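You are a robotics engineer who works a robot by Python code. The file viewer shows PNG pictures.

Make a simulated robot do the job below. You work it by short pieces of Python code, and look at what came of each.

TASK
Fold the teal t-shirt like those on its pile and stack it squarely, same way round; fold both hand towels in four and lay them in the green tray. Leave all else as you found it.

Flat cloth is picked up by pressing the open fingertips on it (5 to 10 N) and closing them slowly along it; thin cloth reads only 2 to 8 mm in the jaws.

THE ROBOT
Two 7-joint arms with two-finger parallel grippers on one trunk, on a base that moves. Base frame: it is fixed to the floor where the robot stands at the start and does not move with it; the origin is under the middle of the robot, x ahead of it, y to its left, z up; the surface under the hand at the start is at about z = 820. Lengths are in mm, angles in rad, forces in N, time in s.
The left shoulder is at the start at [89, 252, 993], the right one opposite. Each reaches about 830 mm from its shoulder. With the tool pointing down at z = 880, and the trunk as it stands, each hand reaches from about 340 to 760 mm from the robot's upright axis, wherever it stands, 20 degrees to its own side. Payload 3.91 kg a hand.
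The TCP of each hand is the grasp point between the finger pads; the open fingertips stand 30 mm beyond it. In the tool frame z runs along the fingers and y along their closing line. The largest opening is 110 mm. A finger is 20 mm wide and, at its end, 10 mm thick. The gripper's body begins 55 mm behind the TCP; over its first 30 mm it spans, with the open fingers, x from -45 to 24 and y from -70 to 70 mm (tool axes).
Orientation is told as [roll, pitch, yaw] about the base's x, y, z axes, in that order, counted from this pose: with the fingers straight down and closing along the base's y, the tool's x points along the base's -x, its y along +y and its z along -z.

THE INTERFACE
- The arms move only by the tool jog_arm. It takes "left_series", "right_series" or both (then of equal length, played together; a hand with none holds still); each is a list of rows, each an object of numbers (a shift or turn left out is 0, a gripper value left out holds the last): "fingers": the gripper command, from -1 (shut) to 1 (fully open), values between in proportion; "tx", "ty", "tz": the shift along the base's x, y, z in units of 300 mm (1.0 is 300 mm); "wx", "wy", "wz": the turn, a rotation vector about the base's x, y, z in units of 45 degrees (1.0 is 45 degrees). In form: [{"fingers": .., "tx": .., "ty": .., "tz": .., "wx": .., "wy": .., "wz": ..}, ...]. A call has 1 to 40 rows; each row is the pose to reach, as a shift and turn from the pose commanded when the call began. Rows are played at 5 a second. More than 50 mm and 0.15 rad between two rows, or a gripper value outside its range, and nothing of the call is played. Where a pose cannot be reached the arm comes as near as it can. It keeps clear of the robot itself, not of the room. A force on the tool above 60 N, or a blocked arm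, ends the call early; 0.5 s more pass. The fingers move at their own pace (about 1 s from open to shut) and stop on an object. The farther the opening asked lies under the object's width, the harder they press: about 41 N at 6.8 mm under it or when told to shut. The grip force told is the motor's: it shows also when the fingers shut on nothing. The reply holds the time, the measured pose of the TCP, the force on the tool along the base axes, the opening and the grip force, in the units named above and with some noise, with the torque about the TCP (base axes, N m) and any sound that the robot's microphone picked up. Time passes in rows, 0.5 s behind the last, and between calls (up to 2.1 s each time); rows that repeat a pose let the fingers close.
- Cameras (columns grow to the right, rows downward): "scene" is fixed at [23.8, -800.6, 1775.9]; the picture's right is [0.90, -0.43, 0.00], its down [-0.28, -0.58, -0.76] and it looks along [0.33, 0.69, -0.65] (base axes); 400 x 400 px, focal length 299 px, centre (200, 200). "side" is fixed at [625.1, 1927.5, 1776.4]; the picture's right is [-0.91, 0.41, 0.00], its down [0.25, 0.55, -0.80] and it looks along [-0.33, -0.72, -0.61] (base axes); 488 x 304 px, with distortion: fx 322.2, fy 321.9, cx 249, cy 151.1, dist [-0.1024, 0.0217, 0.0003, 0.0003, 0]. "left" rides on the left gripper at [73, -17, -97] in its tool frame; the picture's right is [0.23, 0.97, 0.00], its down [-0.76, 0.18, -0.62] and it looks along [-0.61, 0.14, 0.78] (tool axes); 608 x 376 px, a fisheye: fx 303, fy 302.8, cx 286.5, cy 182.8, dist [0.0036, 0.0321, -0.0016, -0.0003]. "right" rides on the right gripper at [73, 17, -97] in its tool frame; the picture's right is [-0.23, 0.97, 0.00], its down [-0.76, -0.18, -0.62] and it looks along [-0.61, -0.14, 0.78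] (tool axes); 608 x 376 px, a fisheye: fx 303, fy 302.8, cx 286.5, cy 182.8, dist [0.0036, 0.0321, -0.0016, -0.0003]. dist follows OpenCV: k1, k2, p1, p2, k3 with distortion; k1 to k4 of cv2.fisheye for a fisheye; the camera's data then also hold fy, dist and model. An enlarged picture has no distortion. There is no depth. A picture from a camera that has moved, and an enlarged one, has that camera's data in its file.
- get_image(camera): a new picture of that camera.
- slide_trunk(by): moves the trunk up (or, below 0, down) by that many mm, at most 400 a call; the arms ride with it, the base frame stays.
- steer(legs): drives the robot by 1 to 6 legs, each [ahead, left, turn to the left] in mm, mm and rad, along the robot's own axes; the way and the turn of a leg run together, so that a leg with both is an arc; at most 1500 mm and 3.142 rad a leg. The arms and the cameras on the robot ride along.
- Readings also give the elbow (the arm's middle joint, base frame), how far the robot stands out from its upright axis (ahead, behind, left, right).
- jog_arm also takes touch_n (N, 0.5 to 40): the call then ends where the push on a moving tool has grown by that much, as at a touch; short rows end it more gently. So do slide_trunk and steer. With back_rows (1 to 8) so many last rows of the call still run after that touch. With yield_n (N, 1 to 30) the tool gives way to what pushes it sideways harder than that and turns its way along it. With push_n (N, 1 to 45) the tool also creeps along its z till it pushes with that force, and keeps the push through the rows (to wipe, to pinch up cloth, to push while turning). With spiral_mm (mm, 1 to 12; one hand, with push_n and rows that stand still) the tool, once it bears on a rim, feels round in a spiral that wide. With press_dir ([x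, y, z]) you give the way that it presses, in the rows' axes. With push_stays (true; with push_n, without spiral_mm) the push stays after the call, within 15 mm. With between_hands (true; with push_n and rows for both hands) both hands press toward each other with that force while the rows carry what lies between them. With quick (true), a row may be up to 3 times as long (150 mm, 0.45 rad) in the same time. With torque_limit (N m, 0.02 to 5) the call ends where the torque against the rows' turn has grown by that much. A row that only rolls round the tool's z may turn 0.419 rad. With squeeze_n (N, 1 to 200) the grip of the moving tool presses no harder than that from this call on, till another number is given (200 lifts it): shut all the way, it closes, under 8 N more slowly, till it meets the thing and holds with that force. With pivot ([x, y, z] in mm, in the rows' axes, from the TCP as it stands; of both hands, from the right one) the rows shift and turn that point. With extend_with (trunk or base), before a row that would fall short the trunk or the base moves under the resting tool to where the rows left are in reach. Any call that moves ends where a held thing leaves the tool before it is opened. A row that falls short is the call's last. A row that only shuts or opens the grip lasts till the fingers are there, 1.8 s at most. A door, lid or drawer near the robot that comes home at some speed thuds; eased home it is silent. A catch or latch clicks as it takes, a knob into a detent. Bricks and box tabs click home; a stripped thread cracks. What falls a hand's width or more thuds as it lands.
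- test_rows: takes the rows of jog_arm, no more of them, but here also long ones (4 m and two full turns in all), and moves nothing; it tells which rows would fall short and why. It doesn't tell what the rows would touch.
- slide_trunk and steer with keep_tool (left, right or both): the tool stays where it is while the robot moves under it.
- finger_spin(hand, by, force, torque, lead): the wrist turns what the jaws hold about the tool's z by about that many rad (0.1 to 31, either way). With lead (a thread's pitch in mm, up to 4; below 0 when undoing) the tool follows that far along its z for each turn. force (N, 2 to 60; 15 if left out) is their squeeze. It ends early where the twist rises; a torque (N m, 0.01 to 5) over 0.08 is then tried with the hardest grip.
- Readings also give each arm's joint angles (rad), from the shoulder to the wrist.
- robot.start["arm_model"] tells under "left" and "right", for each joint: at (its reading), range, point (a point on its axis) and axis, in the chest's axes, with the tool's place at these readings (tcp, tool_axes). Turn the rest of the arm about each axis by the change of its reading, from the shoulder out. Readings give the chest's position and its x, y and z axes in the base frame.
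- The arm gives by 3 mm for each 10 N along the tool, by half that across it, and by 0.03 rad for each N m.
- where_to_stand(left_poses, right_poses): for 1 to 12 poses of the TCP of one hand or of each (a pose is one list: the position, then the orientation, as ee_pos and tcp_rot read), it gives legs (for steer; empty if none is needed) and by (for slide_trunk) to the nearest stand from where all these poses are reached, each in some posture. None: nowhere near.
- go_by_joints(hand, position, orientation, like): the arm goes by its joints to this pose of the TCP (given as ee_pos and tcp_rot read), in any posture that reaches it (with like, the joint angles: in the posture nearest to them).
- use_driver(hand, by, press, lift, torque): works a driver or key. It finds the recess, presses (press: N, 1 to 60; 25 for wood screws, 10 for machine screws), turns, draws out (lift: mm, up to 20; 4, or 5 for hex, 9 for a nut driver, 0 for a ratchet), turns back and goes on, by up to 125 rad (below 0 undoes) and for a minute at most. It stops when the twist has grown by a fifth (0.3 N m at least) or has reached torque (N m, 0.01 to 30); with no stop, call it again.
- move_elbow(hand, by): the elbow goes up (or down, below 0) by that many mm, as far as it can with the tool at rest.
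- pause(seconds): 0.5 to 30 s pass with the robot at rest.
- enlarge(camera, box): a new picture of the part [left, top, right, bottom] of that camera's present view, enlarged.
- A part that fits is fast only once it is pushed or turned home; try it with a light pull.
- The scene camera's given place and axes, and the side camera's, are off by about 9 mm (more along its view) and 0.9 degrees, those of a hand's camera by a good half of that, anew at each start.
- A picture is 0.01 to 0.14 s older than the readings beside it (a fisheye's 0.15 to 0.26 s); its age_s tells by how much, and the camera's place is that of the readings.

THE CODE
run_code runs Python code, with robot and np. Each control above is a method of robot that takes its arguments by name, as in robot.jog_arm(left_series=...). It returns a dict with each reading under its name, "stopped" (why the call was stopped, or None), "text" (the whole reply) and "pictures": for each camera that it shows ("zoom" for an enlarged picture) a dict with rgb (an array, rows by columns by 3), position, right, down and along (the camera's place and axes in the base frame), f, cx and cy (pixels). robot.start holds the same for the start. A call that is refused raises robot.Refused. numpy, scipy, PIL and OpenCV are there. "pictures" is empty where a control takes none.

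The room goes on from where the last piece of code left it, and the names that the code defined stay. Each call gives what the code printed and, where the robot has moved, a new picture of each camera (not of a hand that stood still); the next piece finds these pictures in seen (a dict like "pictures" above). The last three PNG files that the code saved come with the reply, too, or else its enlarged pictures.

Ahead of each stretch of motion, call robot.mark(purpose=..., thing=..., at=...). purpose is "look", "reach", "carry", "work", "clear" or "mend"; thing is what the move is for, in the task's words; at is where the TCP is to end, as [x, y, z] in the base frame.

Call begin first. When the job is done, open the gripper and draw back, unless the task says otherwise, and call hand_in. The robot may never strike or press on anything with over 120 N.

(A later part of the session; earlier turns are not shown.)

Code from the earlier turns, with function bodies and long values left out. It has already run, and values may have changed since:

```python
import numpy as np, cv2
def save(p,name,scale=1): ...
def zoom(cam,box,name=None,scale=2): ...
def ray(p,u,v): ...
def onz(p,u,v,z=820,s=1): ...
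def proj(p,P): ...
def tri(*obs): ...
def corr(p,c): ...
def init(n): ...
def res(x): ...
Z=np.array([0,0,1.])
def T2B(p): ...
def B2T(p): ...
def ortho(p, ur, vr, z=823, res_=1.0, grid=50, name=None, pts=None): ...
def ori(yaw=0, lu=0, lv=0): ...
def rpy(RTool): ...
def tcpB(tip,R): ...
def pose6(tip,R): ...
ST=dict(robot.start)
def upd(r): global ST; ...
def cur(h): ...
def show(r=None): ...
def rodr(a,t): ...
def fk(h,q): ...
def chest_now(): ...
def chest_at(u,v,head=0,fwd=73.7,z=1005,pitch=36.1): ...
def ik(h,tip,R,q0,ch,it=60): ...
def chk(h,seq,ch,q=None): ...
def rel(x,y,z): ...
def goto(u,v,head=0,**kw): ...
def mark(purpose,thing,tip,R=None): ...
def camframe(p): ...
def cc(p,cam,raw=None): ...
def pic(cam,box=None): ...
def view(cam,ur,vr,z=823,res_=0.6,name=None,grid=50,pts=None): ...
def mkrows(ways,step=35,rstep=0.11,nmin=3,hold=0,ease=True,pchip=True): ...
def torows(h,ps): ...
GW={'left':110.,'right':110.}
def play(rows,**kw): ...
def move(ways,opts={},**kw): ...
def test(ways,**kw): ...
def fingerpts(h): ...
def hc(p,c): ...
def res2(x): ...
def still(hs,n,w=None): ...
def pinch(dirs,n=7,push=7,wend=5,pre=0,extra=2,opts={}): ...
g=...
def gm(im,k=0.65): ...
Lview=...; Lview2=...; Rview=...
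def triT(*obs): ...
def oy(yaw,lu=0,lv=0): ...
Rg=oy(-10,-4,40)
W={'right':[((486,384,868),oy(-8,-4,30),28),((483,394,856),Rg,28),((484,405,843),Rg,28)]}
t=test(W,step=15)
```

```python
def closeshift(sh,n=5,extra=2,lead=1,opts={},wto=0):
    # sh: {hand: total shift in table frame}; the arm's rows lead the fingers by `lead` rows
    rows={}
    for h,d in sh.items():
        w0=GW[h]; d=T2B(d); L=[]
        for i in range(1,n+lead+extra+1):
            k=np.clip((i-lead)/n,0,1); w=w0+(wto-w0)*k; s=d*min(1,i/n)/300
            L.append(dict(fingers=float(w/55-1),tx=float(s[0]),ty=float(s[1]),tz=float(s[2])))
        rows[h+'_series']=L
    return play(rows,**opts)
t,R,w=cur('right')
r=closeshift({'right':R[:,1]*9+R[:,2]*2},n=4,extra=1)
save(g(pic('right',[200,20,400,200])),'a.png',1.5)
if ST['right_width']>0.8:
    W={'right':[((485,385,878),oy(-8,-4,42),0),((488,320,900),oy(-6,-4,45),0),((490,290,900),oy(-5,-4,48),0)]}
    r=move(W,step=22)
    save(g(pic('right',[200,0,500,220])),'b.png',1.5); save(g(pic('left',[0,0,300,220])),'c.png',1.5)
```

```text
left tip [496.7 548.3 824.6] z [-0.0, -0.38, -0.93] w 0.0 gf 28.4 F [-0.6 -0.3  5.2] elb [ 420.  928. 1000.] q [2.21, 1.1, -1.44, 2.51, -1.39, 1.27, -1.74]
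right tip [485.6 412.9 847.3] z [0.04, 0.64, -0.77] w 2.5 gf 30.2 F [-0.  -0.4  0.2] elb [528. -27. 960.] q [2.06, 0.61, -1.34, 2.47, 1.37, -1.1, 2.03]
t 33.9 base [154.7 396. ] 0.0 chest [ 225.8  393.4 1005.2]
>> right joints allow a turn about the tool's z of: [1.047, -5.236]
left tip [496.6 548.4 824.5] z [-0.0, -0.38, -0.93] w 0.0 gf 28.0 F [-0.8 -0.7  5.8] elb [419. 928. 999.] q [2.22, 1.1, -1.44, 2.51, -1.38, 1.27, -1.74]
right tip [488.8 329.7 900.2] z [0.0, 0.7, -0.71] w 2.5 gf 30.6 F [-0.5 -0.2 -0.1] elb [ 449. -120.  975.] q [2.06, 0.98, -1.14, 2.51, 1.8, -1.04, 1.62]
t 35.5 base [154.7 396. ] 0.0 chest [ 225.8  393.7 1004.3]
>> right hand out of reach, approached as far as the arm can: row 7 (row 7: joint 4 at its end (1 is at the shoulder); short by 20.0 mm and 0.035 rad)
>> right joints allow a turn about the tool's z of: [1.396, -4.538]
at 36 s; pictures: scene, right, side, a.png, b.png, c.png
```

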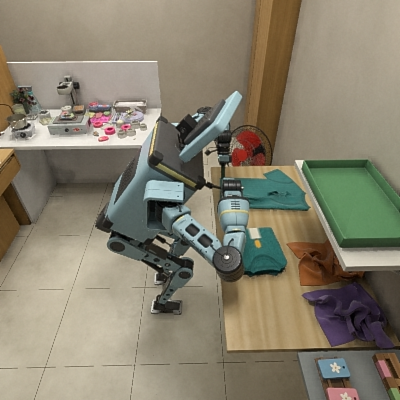

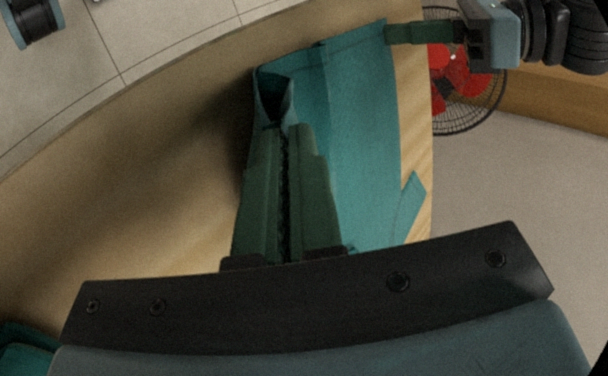

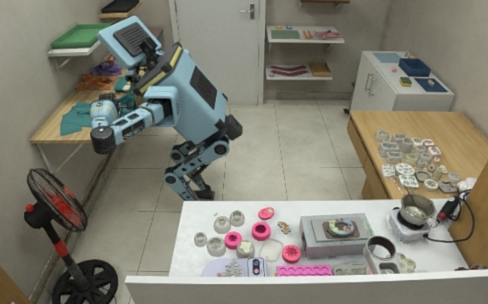

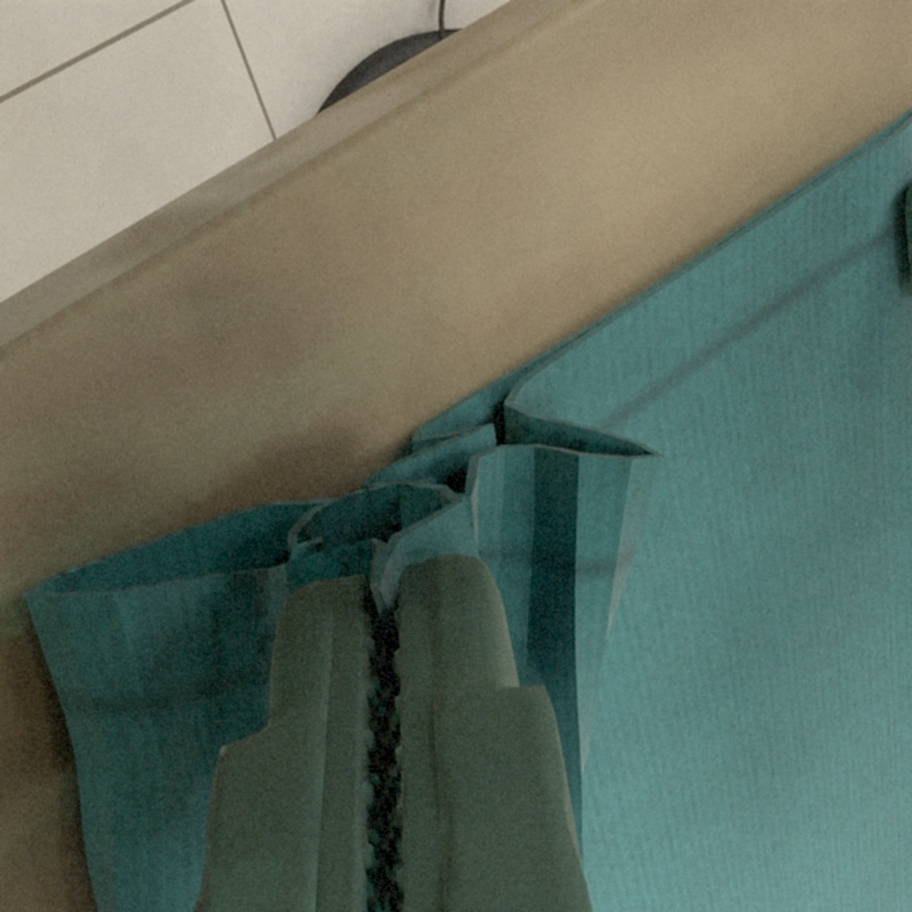

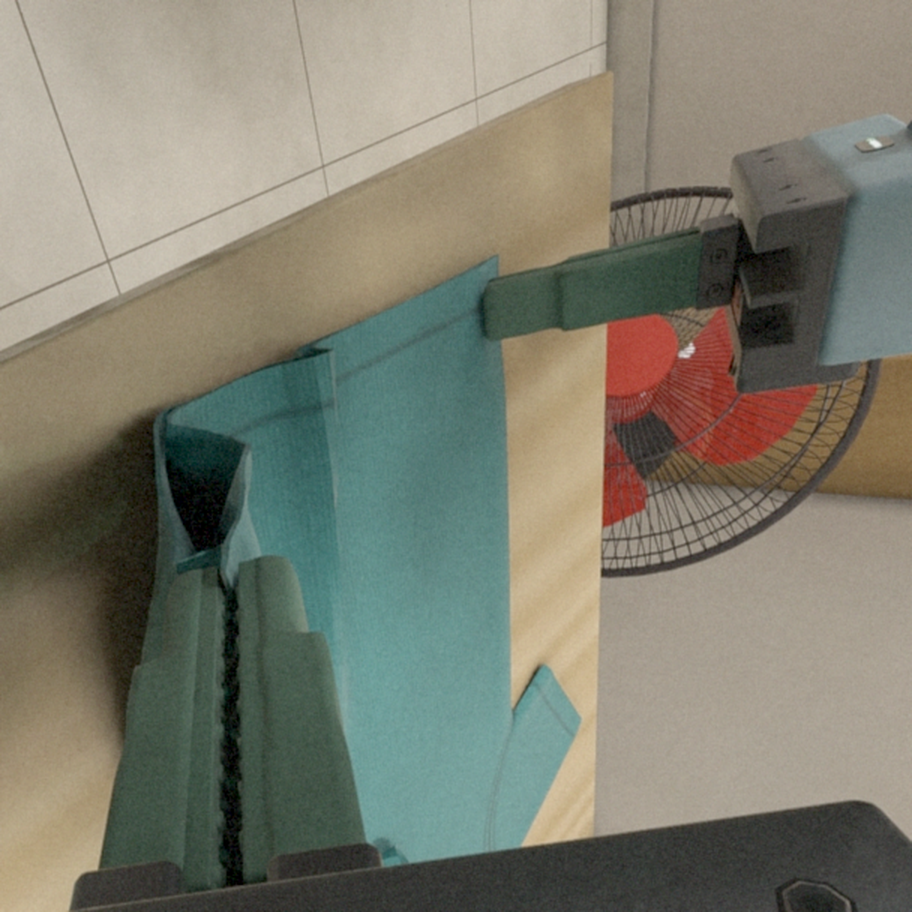

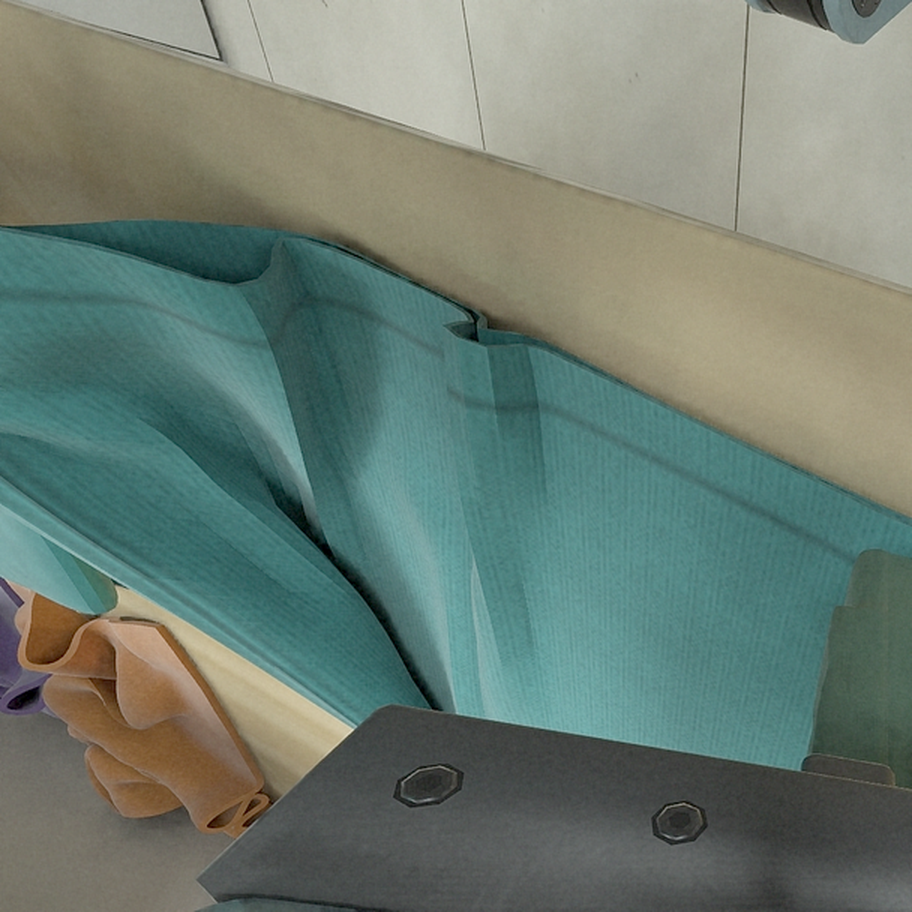

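```python
W={'right':[((498,298,892),oy(-5,-10,33),0),((503,266,878),oy(-5,-14,22),0)]}
t=test(W,step=18)
if 'every row' in t['text']:
    r=move(W,step=18)
    save(g(pic('left',[0,0,300,220])),'a.png',1.5); view('scene',(430,950),(200,680),z=826,res_=0.6,grid=20,name='b.png'); view('side',(430,950),(200,680),z=826,res_=0.6,grid=20,name='c.png')
```

```text
6 rows: every row is in reach
left tip [496.6 548.2 824.6] z [-0.0, -0.38, -0.93] w 0.0 gf 28.0 F [-0.6  0.3  4.9] elb [ 420.  928. 1000.] q [2.21, 1.1, -1.44, 2.51, -1.39, 1.27, -1.74]
right tip [503.7 266.  877.5] z [-0.2, 0.39, -0.9] w 2.5 gf 30.3 F [-1.   0.1  0. ] elb [ 468. -105.  994.] q [2.15, 0.92, -1.22, 2.29, 2.03, -1.46, 1.45]
t 37.6 base [154.6 396.1] 0.0 chest [ 225.8  393.5 1005.3]
>> right joints allow a turn about the tool's z of: [1.571, -4.538]
at 38 s; pictures: scene, right, side, a.png, b.png, c.png
```

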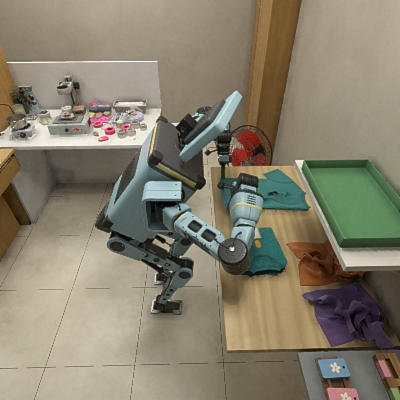

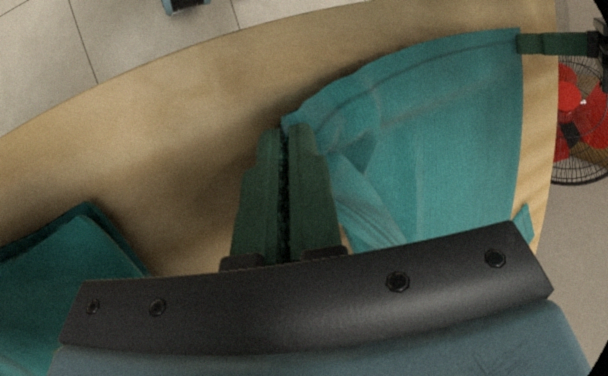

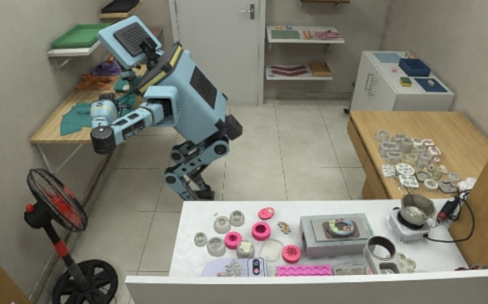

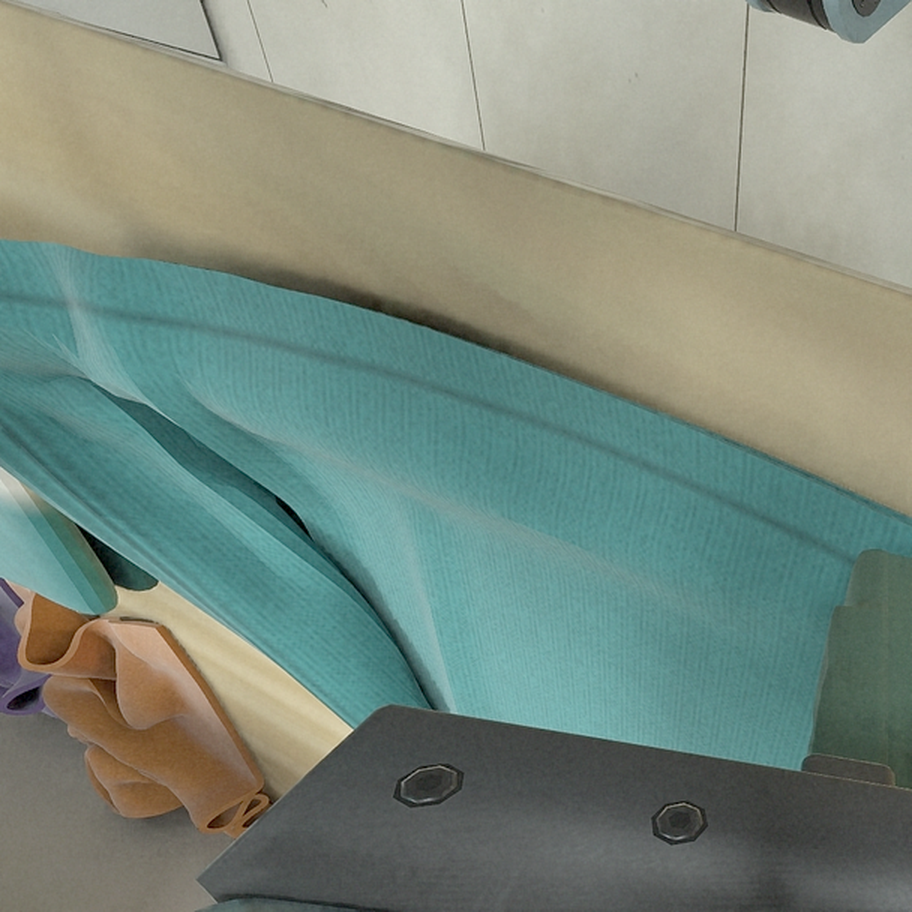

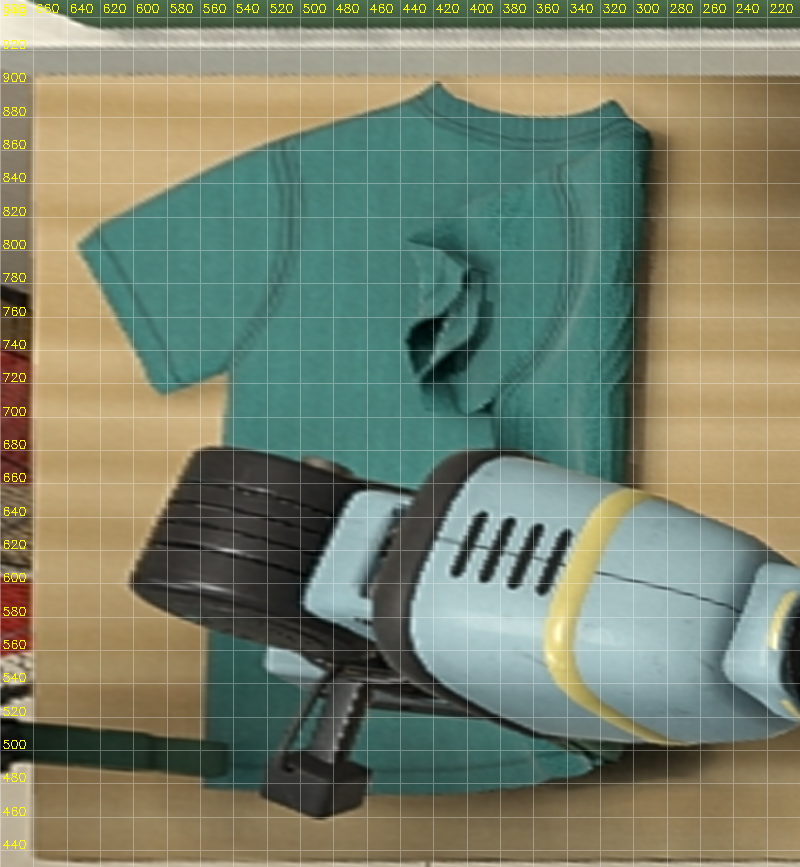

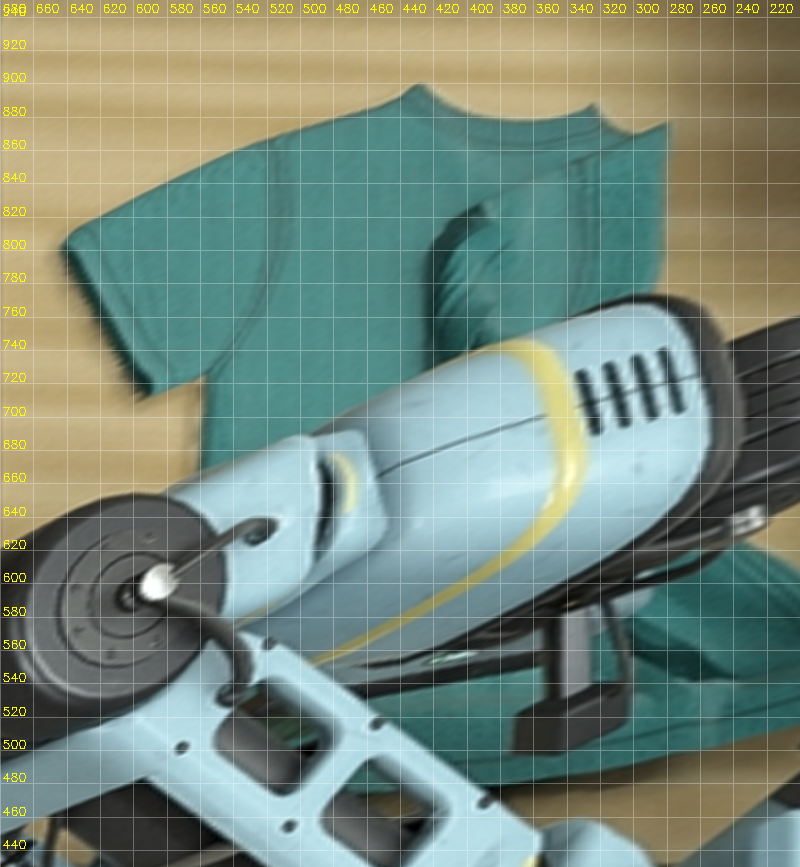

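```python
mark('work','teal t-shirt (fold the right hem corner in)',(486,373,834),oy(-4,-8,-35))
W={'right':[((490,286,880),oy(-4,-13,12),0),((486,318,886),oy(-4,-12,-5),0),((485,352,872),oy(-4,-10,-22),0),((486,374,836),oy(-4,-8,-35),0)],
   'left':[((497,549,829),ori(0,0,-22),0),((515,565,860),ori(0,3,-18),8),((580,595,890),ori(0,10,-10),18),((670,615,890),oy(-2,18,-4),26)]}
t=test(W,step=24)
if 'every row' in t['text']:
    r=move(W,step=24)
    save(g(pic('right',[150,20,420,230])),'a.png',1.5); view('scene',(430,950),(200,680),z=826,res_=0.6,grid=20,name='b.png'); save(gm(view('right',(440,600),(270,450),z=824,res_=0.25,grid=10)),'c.png')
```

```text
14 rows: every row is in reach
left tip [670.1 615.3 889. ] z [0.3, -0.07, -0.95] w 26.0 gf 0.0 F [-0.5 -0.   0.1] elb [ 458.  896. 1037.] q [2.38, 0.94, -1.45, 2.08, -1.6, 1.56, -2.02]
right tip [485.9 374.6 835.8] z [-0.18, -0.56, -0.81] w 2.5 gf 30.1 F [-0.3 -0.1 -0.1] elb [ 552.  203. 1104.] q [2.56, -0.1, -1.82, 1.76, 2.18, -1.8, 1.86]
t 41.1 base [154.6 396.1] 0.0 chest [ 226.   393.6 1005.2]
>> left joints allow a turn about the tool's z of: [0.873, -4.887]
>> right joints allow a turn about the tool's z of: [1.222, -4.887]
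at 41 s; pictures: scene, right, left, side, a.png, b.png, c.png
```

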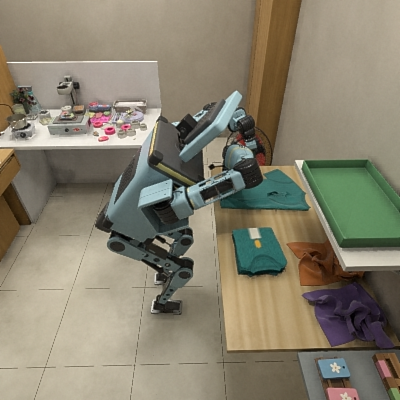

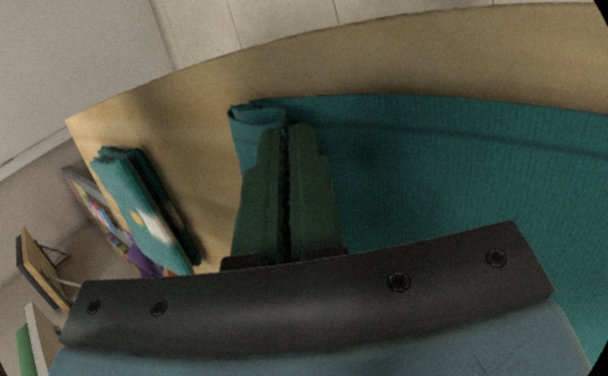

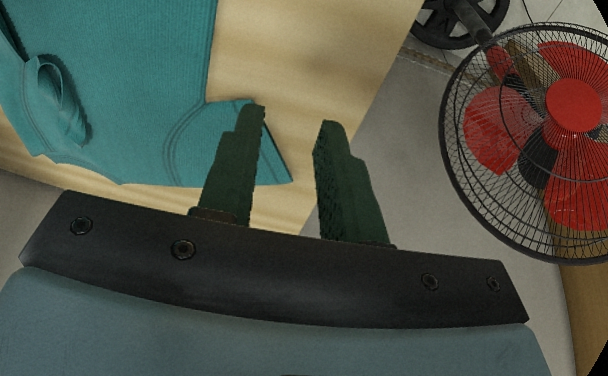

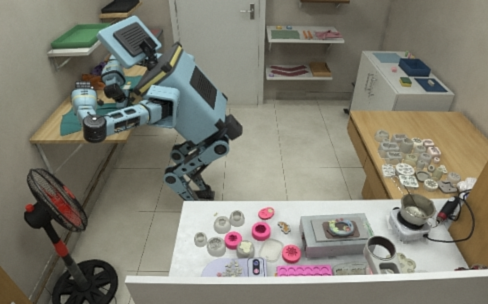

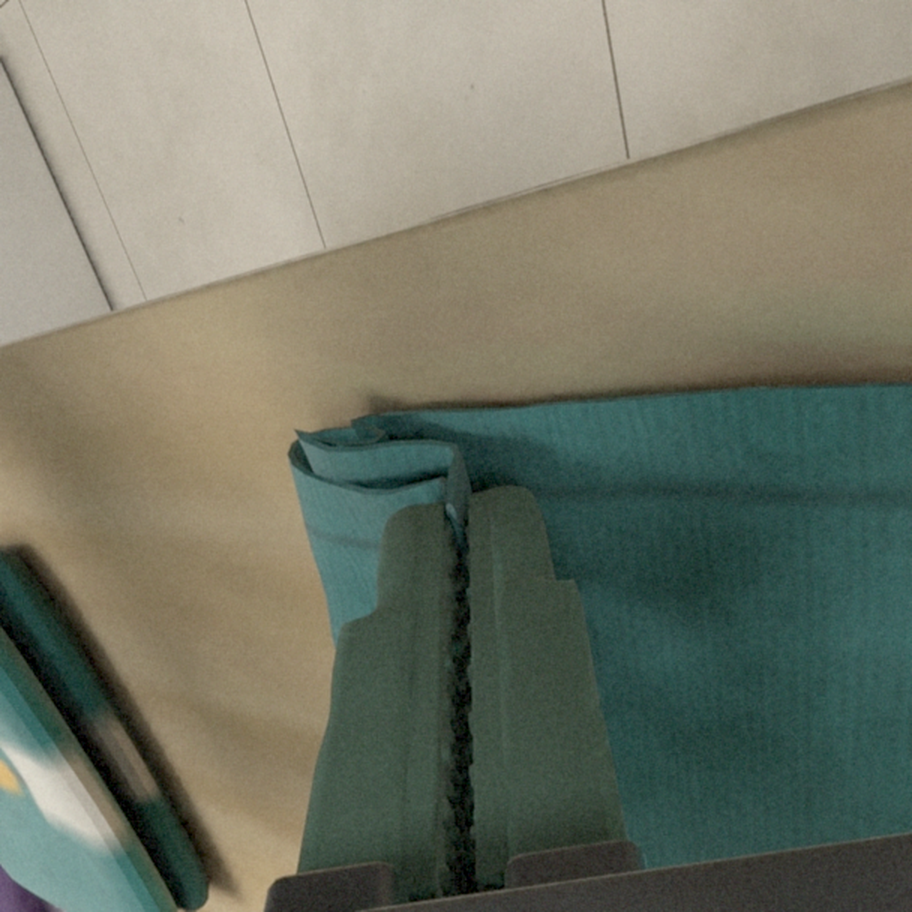

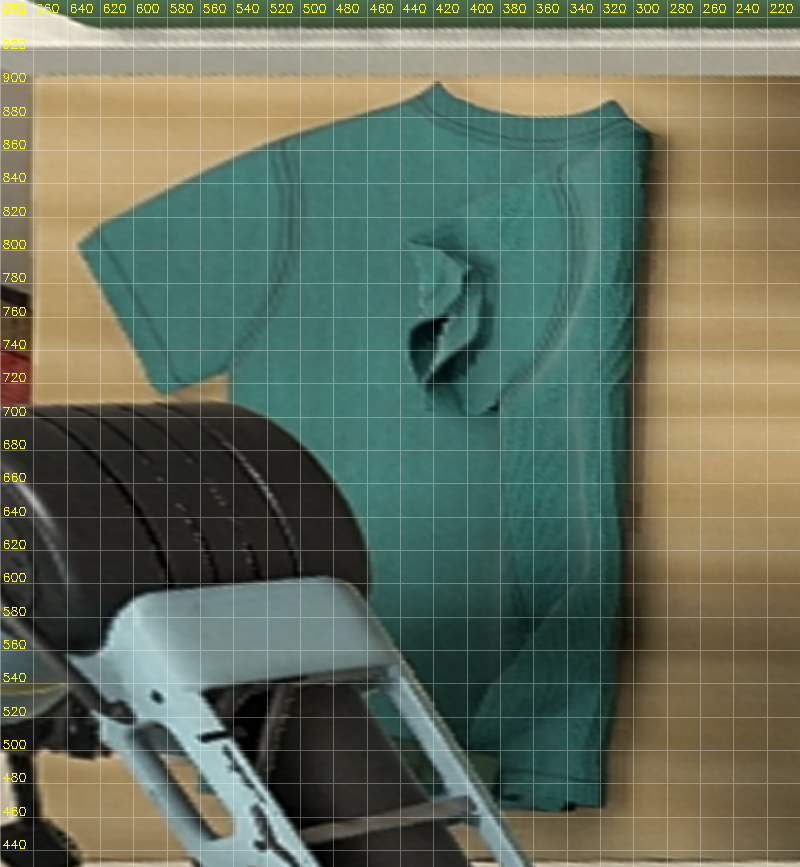

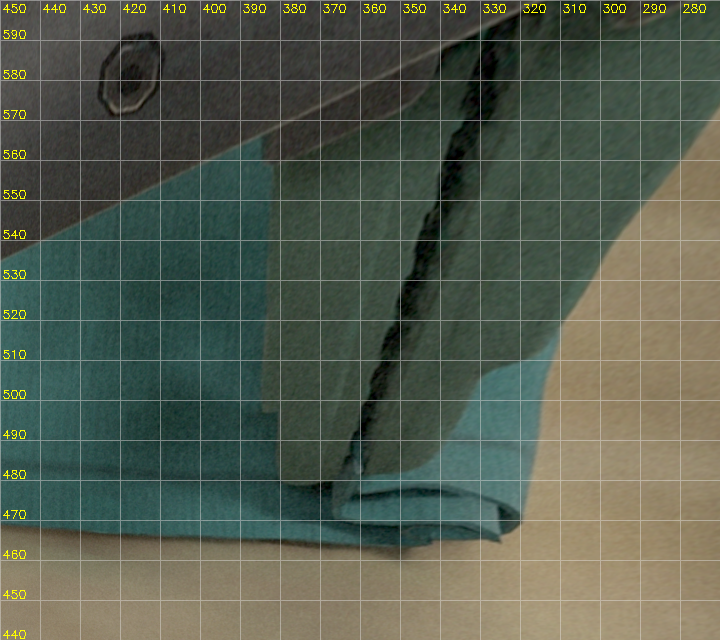

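```python
pl=pic('left'); print('sleeve tip',B2T(onz(pl,292,182,824)),'low',B2T(onz(pl,251,98,824)),'armpit',B2T(onz(pl,205,102,822)))
mark('reach','teal t-shirt (left sleeve and hem corner)',(803,609,826),oy(-4,20))
RLs=oy(-4,20); RRs=oy(-4,-10)
W={'right':[((486,377,843),oy(-4,-8,-35),22),((488,398,872),oy(-4,-9,-27),26),((492,480,880),oy(-4,-10,-10),26),((492,540,862),RRs,26),((492,548,842),RRs,26)],
   'left':[((690,615,889),oy(-2,18,-3),26),((730,613,885),oy(-3,19,-2),26),((780,611,872),RLs,26),((800,609,856),RLs,26),((803,609,845),RLs,26)]}
t=test(W,step=26)
if 'every row' in t['text']:
    r=move(W,step=26)
    a=view('right',(440,570),(490,610),z=820,res_=0.25,grid=10); b=view('left',(730,860),(550,670),z=822,res_=0.25,grid=10); save(gm(np.hstack([a,b])),'a.png')
    view('scene',(430,950),(200,680),z=826,res_=0.6,grid=20,name='b.png')
```

```text
sleeve tip [805.5 636.2 824. ] low [712.3 585.9 824. ] armpit [727.9 549.8 822. ]
11 rows: right hand would fall short: row 9, 10, 11 (row 9: the arm would meet the robot's body; short by 10.0 mm and 0.017 rad; another posture of the arm reaches the last pose; with extend_with the robot looks for a place from which the rows are in reach)
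at 41 s; pictures: scene, side
```

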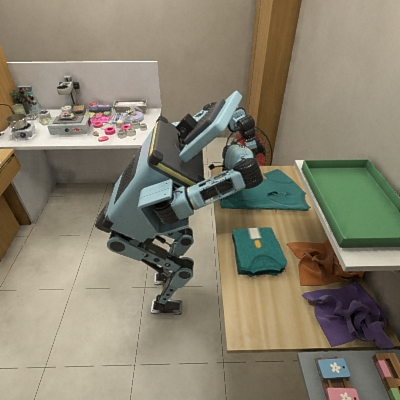

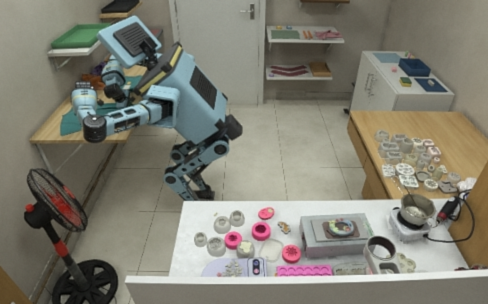

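```python
for lu in(-14,-18):
    RRs=oy(-4,lu)
    W={'right':[((486,377,843),oy(-4,-8,-35),22),((488,398,872),oy(-4,-9,-27),26),((492,480,880),oy(-4,lu,-10),26),((492,540,862),RRs,26),((492,548,842),RRs,26)],
       'left':[((690,615,889),oy(-2,18,-3),26),((730,613,885),oy(-3,19,-2),26),((780,611,872),RLs,26),((800,609,856),RLs,26),((803,609,845),RLs,26)]}
    W2={'right':W['right']+[((492,548,822),RRs,26),((490,499,858),oy(-4,lu,10),0),((487,464,836),oy(-4,-10,35),0)],
        'left':W['left']+[((803,609,824),RLs,26),((795,476,925),oy(-4,22,10),0),((786,357,842),oy(-4,25,30),0)]}
    test(W2,step=26)
```

```text
26 rows: every row is in reach
26 rows: every row is in reach
at 41 s; pictures: scene, side
```

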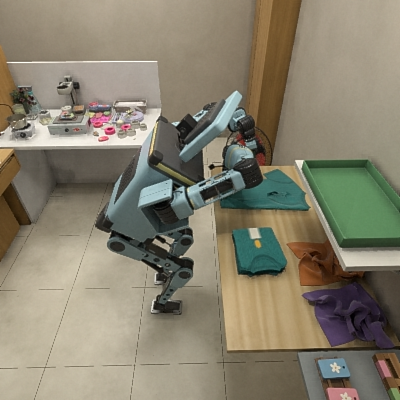

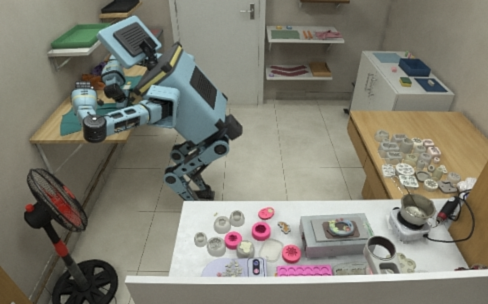

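```python
RRs=oy(-4,-15)
W={'right':[((486,377,843),oy(-4,-8,-35),22),((488,398,872),oy(-4,-9,-27),26),((491,480,880),oy(-4,-15,-10),26),((490,540,862),RRs,26),((490,548,842),RRs,26)],
   'left':[((690,615,889),oy(-2,18,-3),26),((730,613,885),oy(-3,19,-2),26),((780,611,872),RLs,26),((800,609,856),RLs,26),((803,609,845),RLs,26)]}
r=move({'right':W['right'][:1]},nmin=2) if False else None
rows,ps=mkrows(W,step=22)
print([ (p[0].round().tolist(),round(p[2])) for p in ps['right']])
# open first, in the first rows, while rising a little
first={'right':[((486,375,839),oy(-4,-8,-35),14),((486,377,843),oy(-4,-8,-35),24)],'left':[((672,615,889),oy(-2,18,-4),26),((678,615,889),oy(-2,18,-4),26)]}
for h in rows_h if False else ('left','right'):
    rows[h+'_series']=torows(h,[(np.array(a,float),b,c_) for a,b,c_ in first[h]]+[(p[0],p[1],26) for p in ps[h][2:]])
r=play(rows)
a=view('right',(440,570),(490,610),z=820,res_=0.25,grid=10); b=view('left',(730,860),(550,670),z=822,res_=0.25,grid=10); save(gm(np.hstack([a,b])),'a.png')
view('scene',(430,950),(200,680),z=826,res_=0.6,grid=20,name='b.png')
```

```text
[([486.0, 375.0, 837.0], 6), ([486.0, 377.0, 844.0], 22), ([487.0, 387.0, 861.0], 24), ([488.0, 401.0, 873.0], 26), ([489.0, 422.0, 876.0], 26), ([490.0, 448.0, 879.0], 26), ([491.0, 473.0, 880.0], 26), ([491.0, 498.0, 878.0], 26), ([490.0, 523.0, 872.0], 26), ([490.0, 540.0, 862.0], 26), ([490.0, 547.0, 848.0], 26), ([490.0, 548.0, 842.0], 26)]
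left tip [803.2 608.8 844.1] z [0.34, -0.03, -0.94] w 26.0 gf 0.1 F [-0.3  0.2  0.3] elb [ 515.  836. 1019.] q [2.29, 0.7, -1.53, 1.6, -1.76, 1.43, -2.3]
right tip [490.3 547.6 842.5] z [-0.26, 0.02, -0.97] w 24.5 gf 0.0 F [-0.4  0.2 -0.3] elb [ 561.  236. 1025.] q [2.29, -0.2, -1.47, 1.51, 1.91, -1.6, 1.8]
t 44.3 base [154.7 396. ] 0.0 chest [ 226.   393.5 1005.1]
>> left joints allow a turn about the tool's z of: [0.698, -5.411]
>> right joints allow a turn about the tool's z of: [0.0, -4.712]
at 44 s; pictures: scene, right, left, side, a.png, b.png
```

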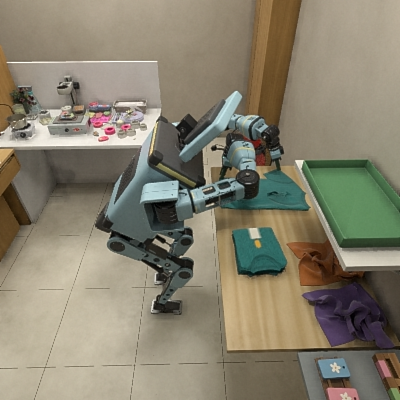

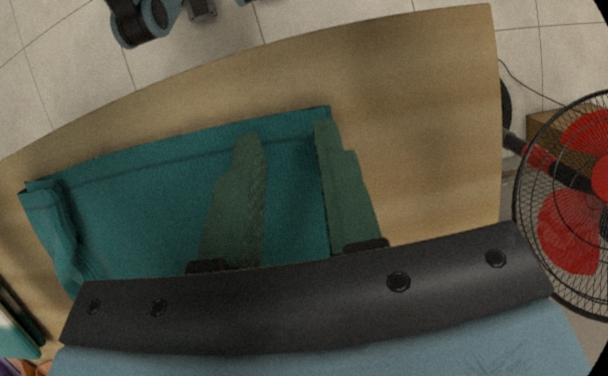

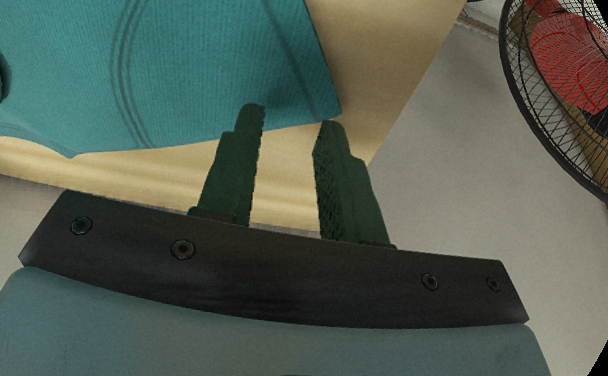

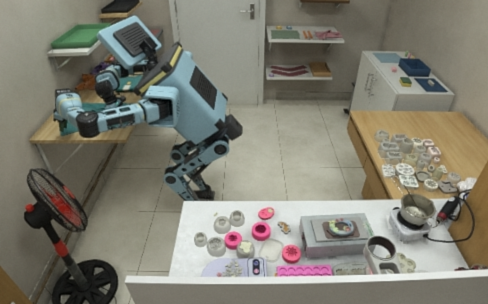

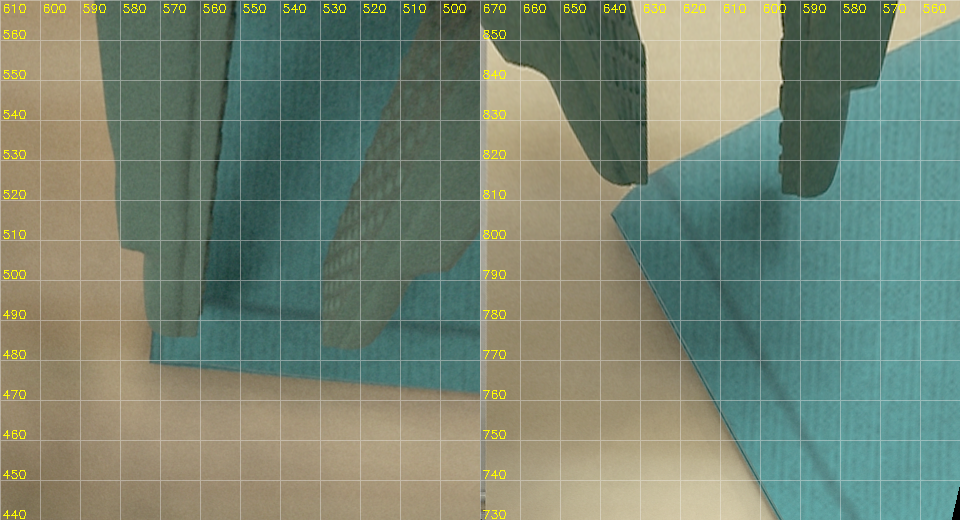

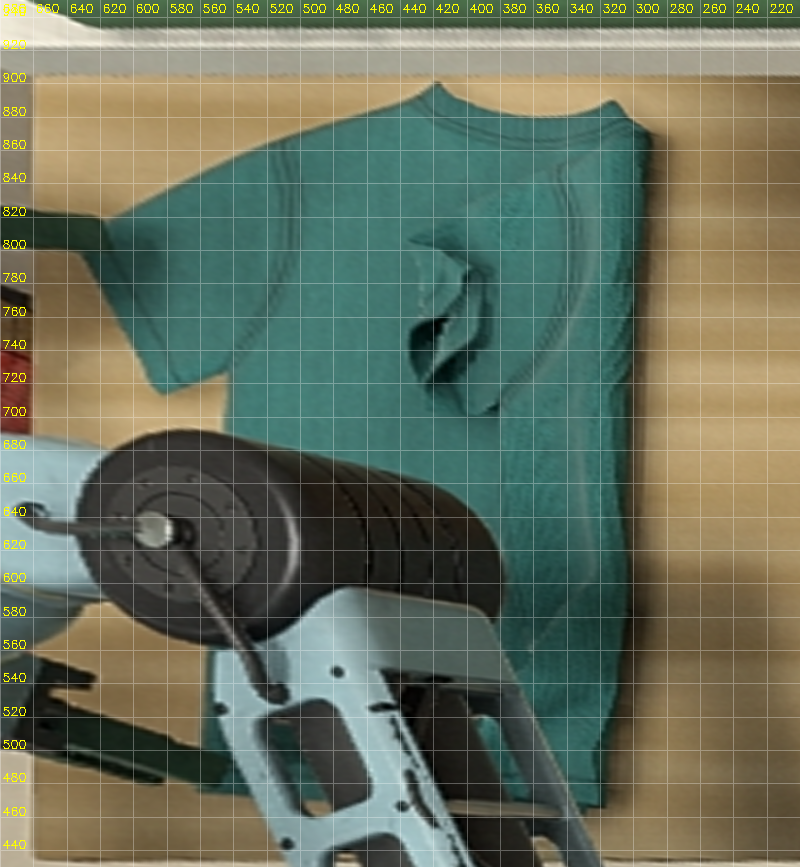

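```python
def pinch(dirs,n=4,push=7,pre=4,extra=2,frac=1.0,wend=4,lead=1,opts={}):
    rows={}
    for h,d in dirs.items():
        w0=GW[h]; d=T2B(d)*(w0-wend)/2*frac; L=[dict(fingers=float(w0/55-1))]*(pre-lead)
        for i in range(1,n+lead+extra+1):
            w=w0*(1-np.clip((i-lead)/n,0,1)); s=d*min(1,i/n)/300
            L.append(dict(fingers=float(w/55-1),tx=float(s[0]),ty=float(s[1]),tz=float(s[2])))
        rows[h+'_series']=L
    return play(rows,push_n=push,press_dir=[0,0,-1],**opts)
r=move({'left':[((809,612,828),RLs,26)],'right':[((490,553,825.5),RRs,26)]},step=15)
mark('work','teal t-shirt (pinch the left side)',(809,601,824),RLs)
dd=(-0.07,-1,0)
r=pinch({'left':dd,'right':dd},pre=5)
save(g(pic('left',[190,40,390,220])),'a.png',1.5); save(g(pic('right',[190,40,390,220])),'b.png',1.5); view('scene',(430,950),(200,680),z=826,res_=0.6,grid=20,name='c.png')
```

```text
left tip [808.5 611.9 828.5] z [0.34, -0.03, -0.94] w 26.0 gf 0.0 F [-0.3 -0.  -0.1] elb [ 516.  836. 1012.] q [2.26, 0.7, -1.54, 1.58, -1.78, 1.4, -2.31]
right tip [489.5 552.6 825.1] z [-0.26, 0.02, -0.97] w 24.5 gf 0.1 F [-0.1  0.1  0.1] elb [ 560.  242. 1009.] q [2.24, -0.22, -1.48, 1.5, 1.86, -1.6, 1.8]
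t 45.4 base [154.6 396.1] 0.0 chest [ 225.9  393.6 1005.4]
>> left joints allow a turn about the tool's z of: [0.698, -5.411]
>> right joints allow a turn about the tool's z of: [0.0, -4.712]
left tip [807.5 600.5 823.4] z [0.35, -0.02, -0.94] w 1.6 gf 40.5 F [0.3 1.3 7.3] elb [ 520.  829. 1009.] q [2.25, 0.67, -1.54, 1.59, -1.8, 1.4, -2.27]
right tip [488.8 542.4 823.7] z [-0.26, 0.02, -0.97] w 1.9 gf 41.4 F [-0.1  1.5  6.8] elb [ 564.  230. 1007.] q [2.23, -0.18, -1.47, 1.54, 1.85, -1.6, 1.81]
t 47.9 base [154.7 396. ] 0.0 chest [ 225.3  393.5 1005.4]
>> left joints allow a turn about the tool's z of: [0.698, -5.411]
>> right joints allow a turn about the tool's z of: [1.222, -4.712]
at 48 s; pictures: scene, right, left, side, a.png, b.png, c.png
```

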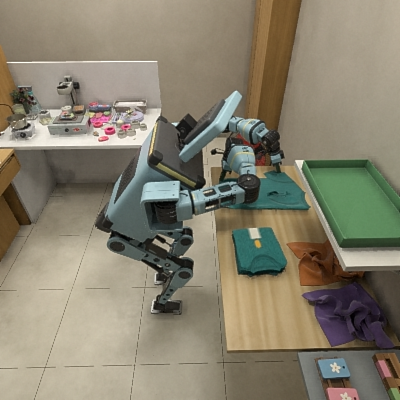

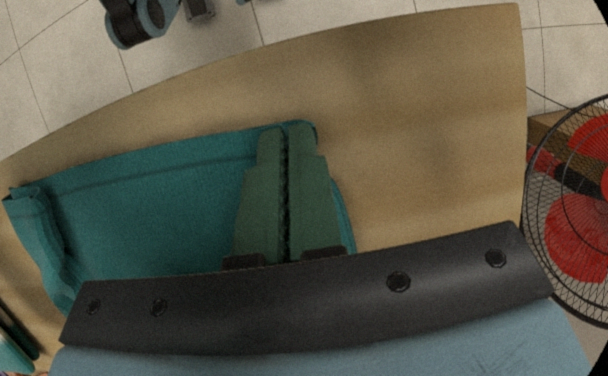

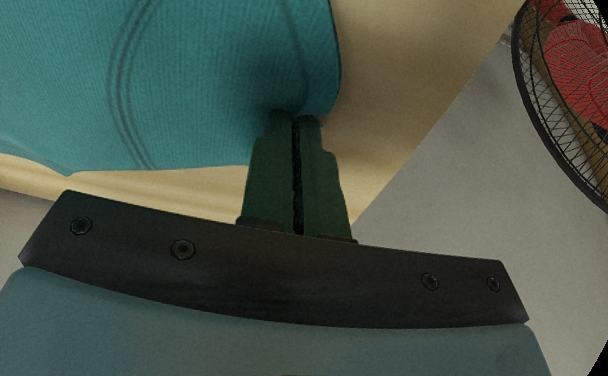

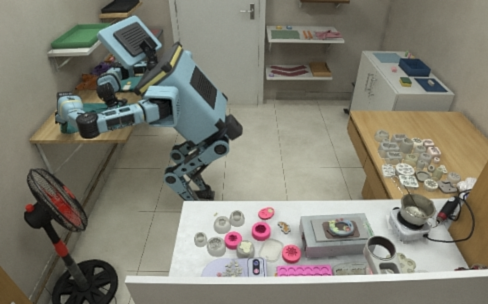

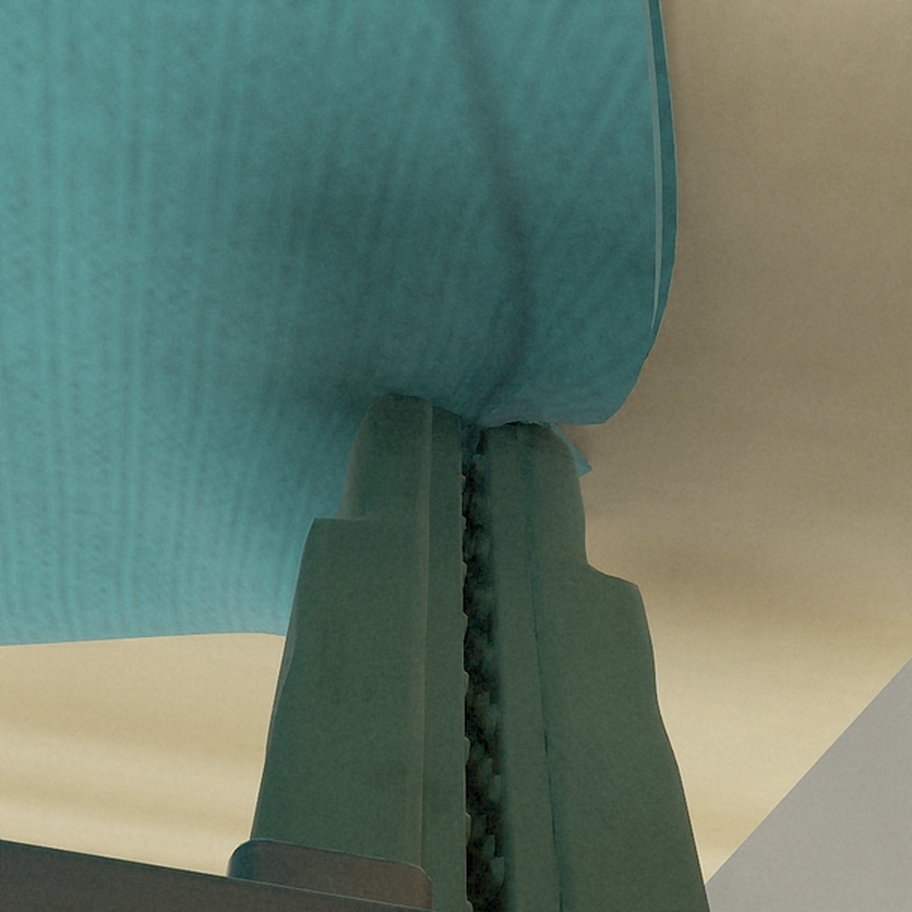

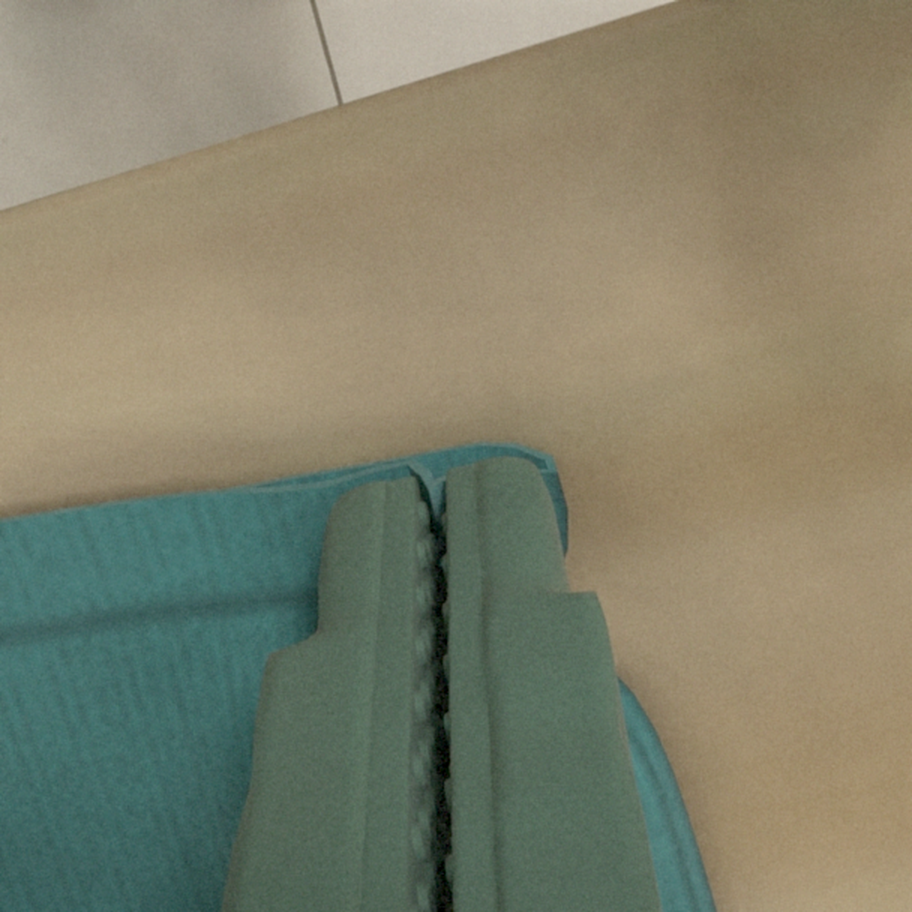

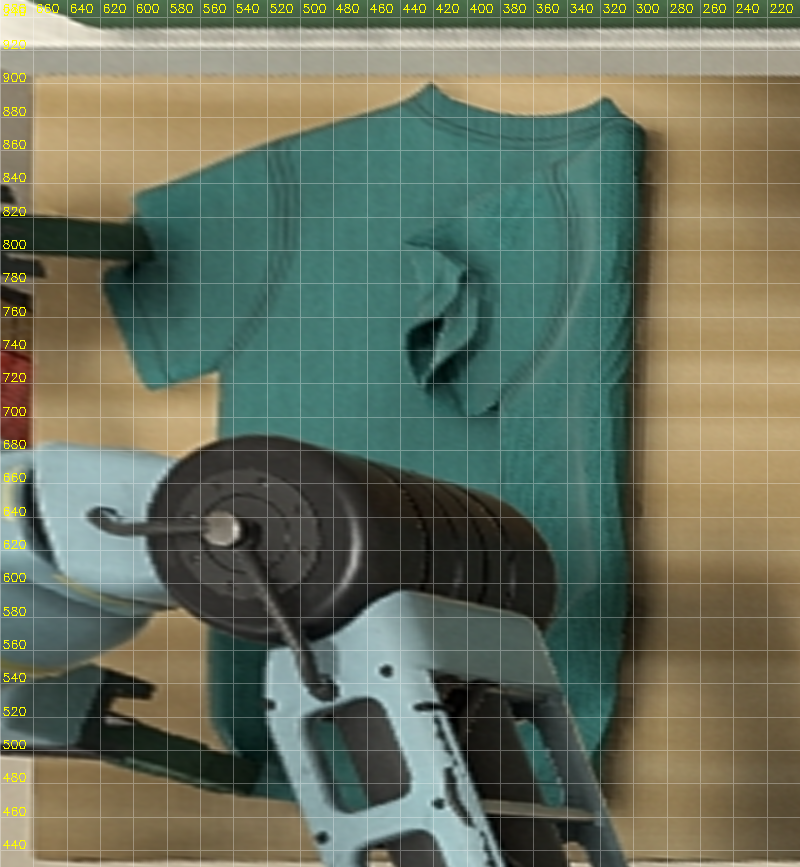

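```python
mark('work','teal t-shirt (fold the left side in)',(788,352,848),oy(-4,25,30))
W={'right':[((489,531,848),oy(-4,-15,0),0),((488,500,863),oy(-4,-14,10),0),((486,468,858),oy(-4,-12,24),0),((484,442,838),oy(-4,-9,38),0)],
   'left':[((805,566,888),oy(-4,20,2),0),((799,482,925),oy(-4,22,10),0),((792,398,900),oy(-4,24,20),0),((789,353,848),oy(-4,25,30),0)]}
t=test(W,step=22)
if 'every row' in t['text']:
    r=move(W,step=22)
    save(g(pic('left',[190,0,520,220])),'a.png',1.5); save(g(pic('right',[150,20,420,230])),'b.png',1.5); view('side',(430,950),(200,680),z=826,res_=0.6,grid=20,name='c.png')
```

```text
19 rows: every row is in reach
left tip [789.6 352.6 844.6] z [0.44, 0.42, -0.79] w 0.9 gf 39.5 F [0.3 0.7 0.3] elb [ 558.  537. 1006.] q [2.24, -0.24, -1.54, 0.98, -2.18, 1.85, -2.21]
right tip [484.3 441.3 834.3] z [-0.12, 0.61, -0.78] w 1.9 gf 41.1 F [ 0.   0.  -0.2] elb [542.   9. 932.] q [1.97, 0.49, -1.31, 2.31, 1.51, -1.15, 1.79]
t 52.9 base [154.6 396.1] 0.0 chest [ 226.   393.6 1005.2]
>> left joints allow a turn about the tool's z of: [0.0, -2.443]
>> right joints allow a turn about the tool's z of: [1.222, -4.712]
at 55 s; pictures: scene, right, left, side, a.png, b.png, c.png
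```

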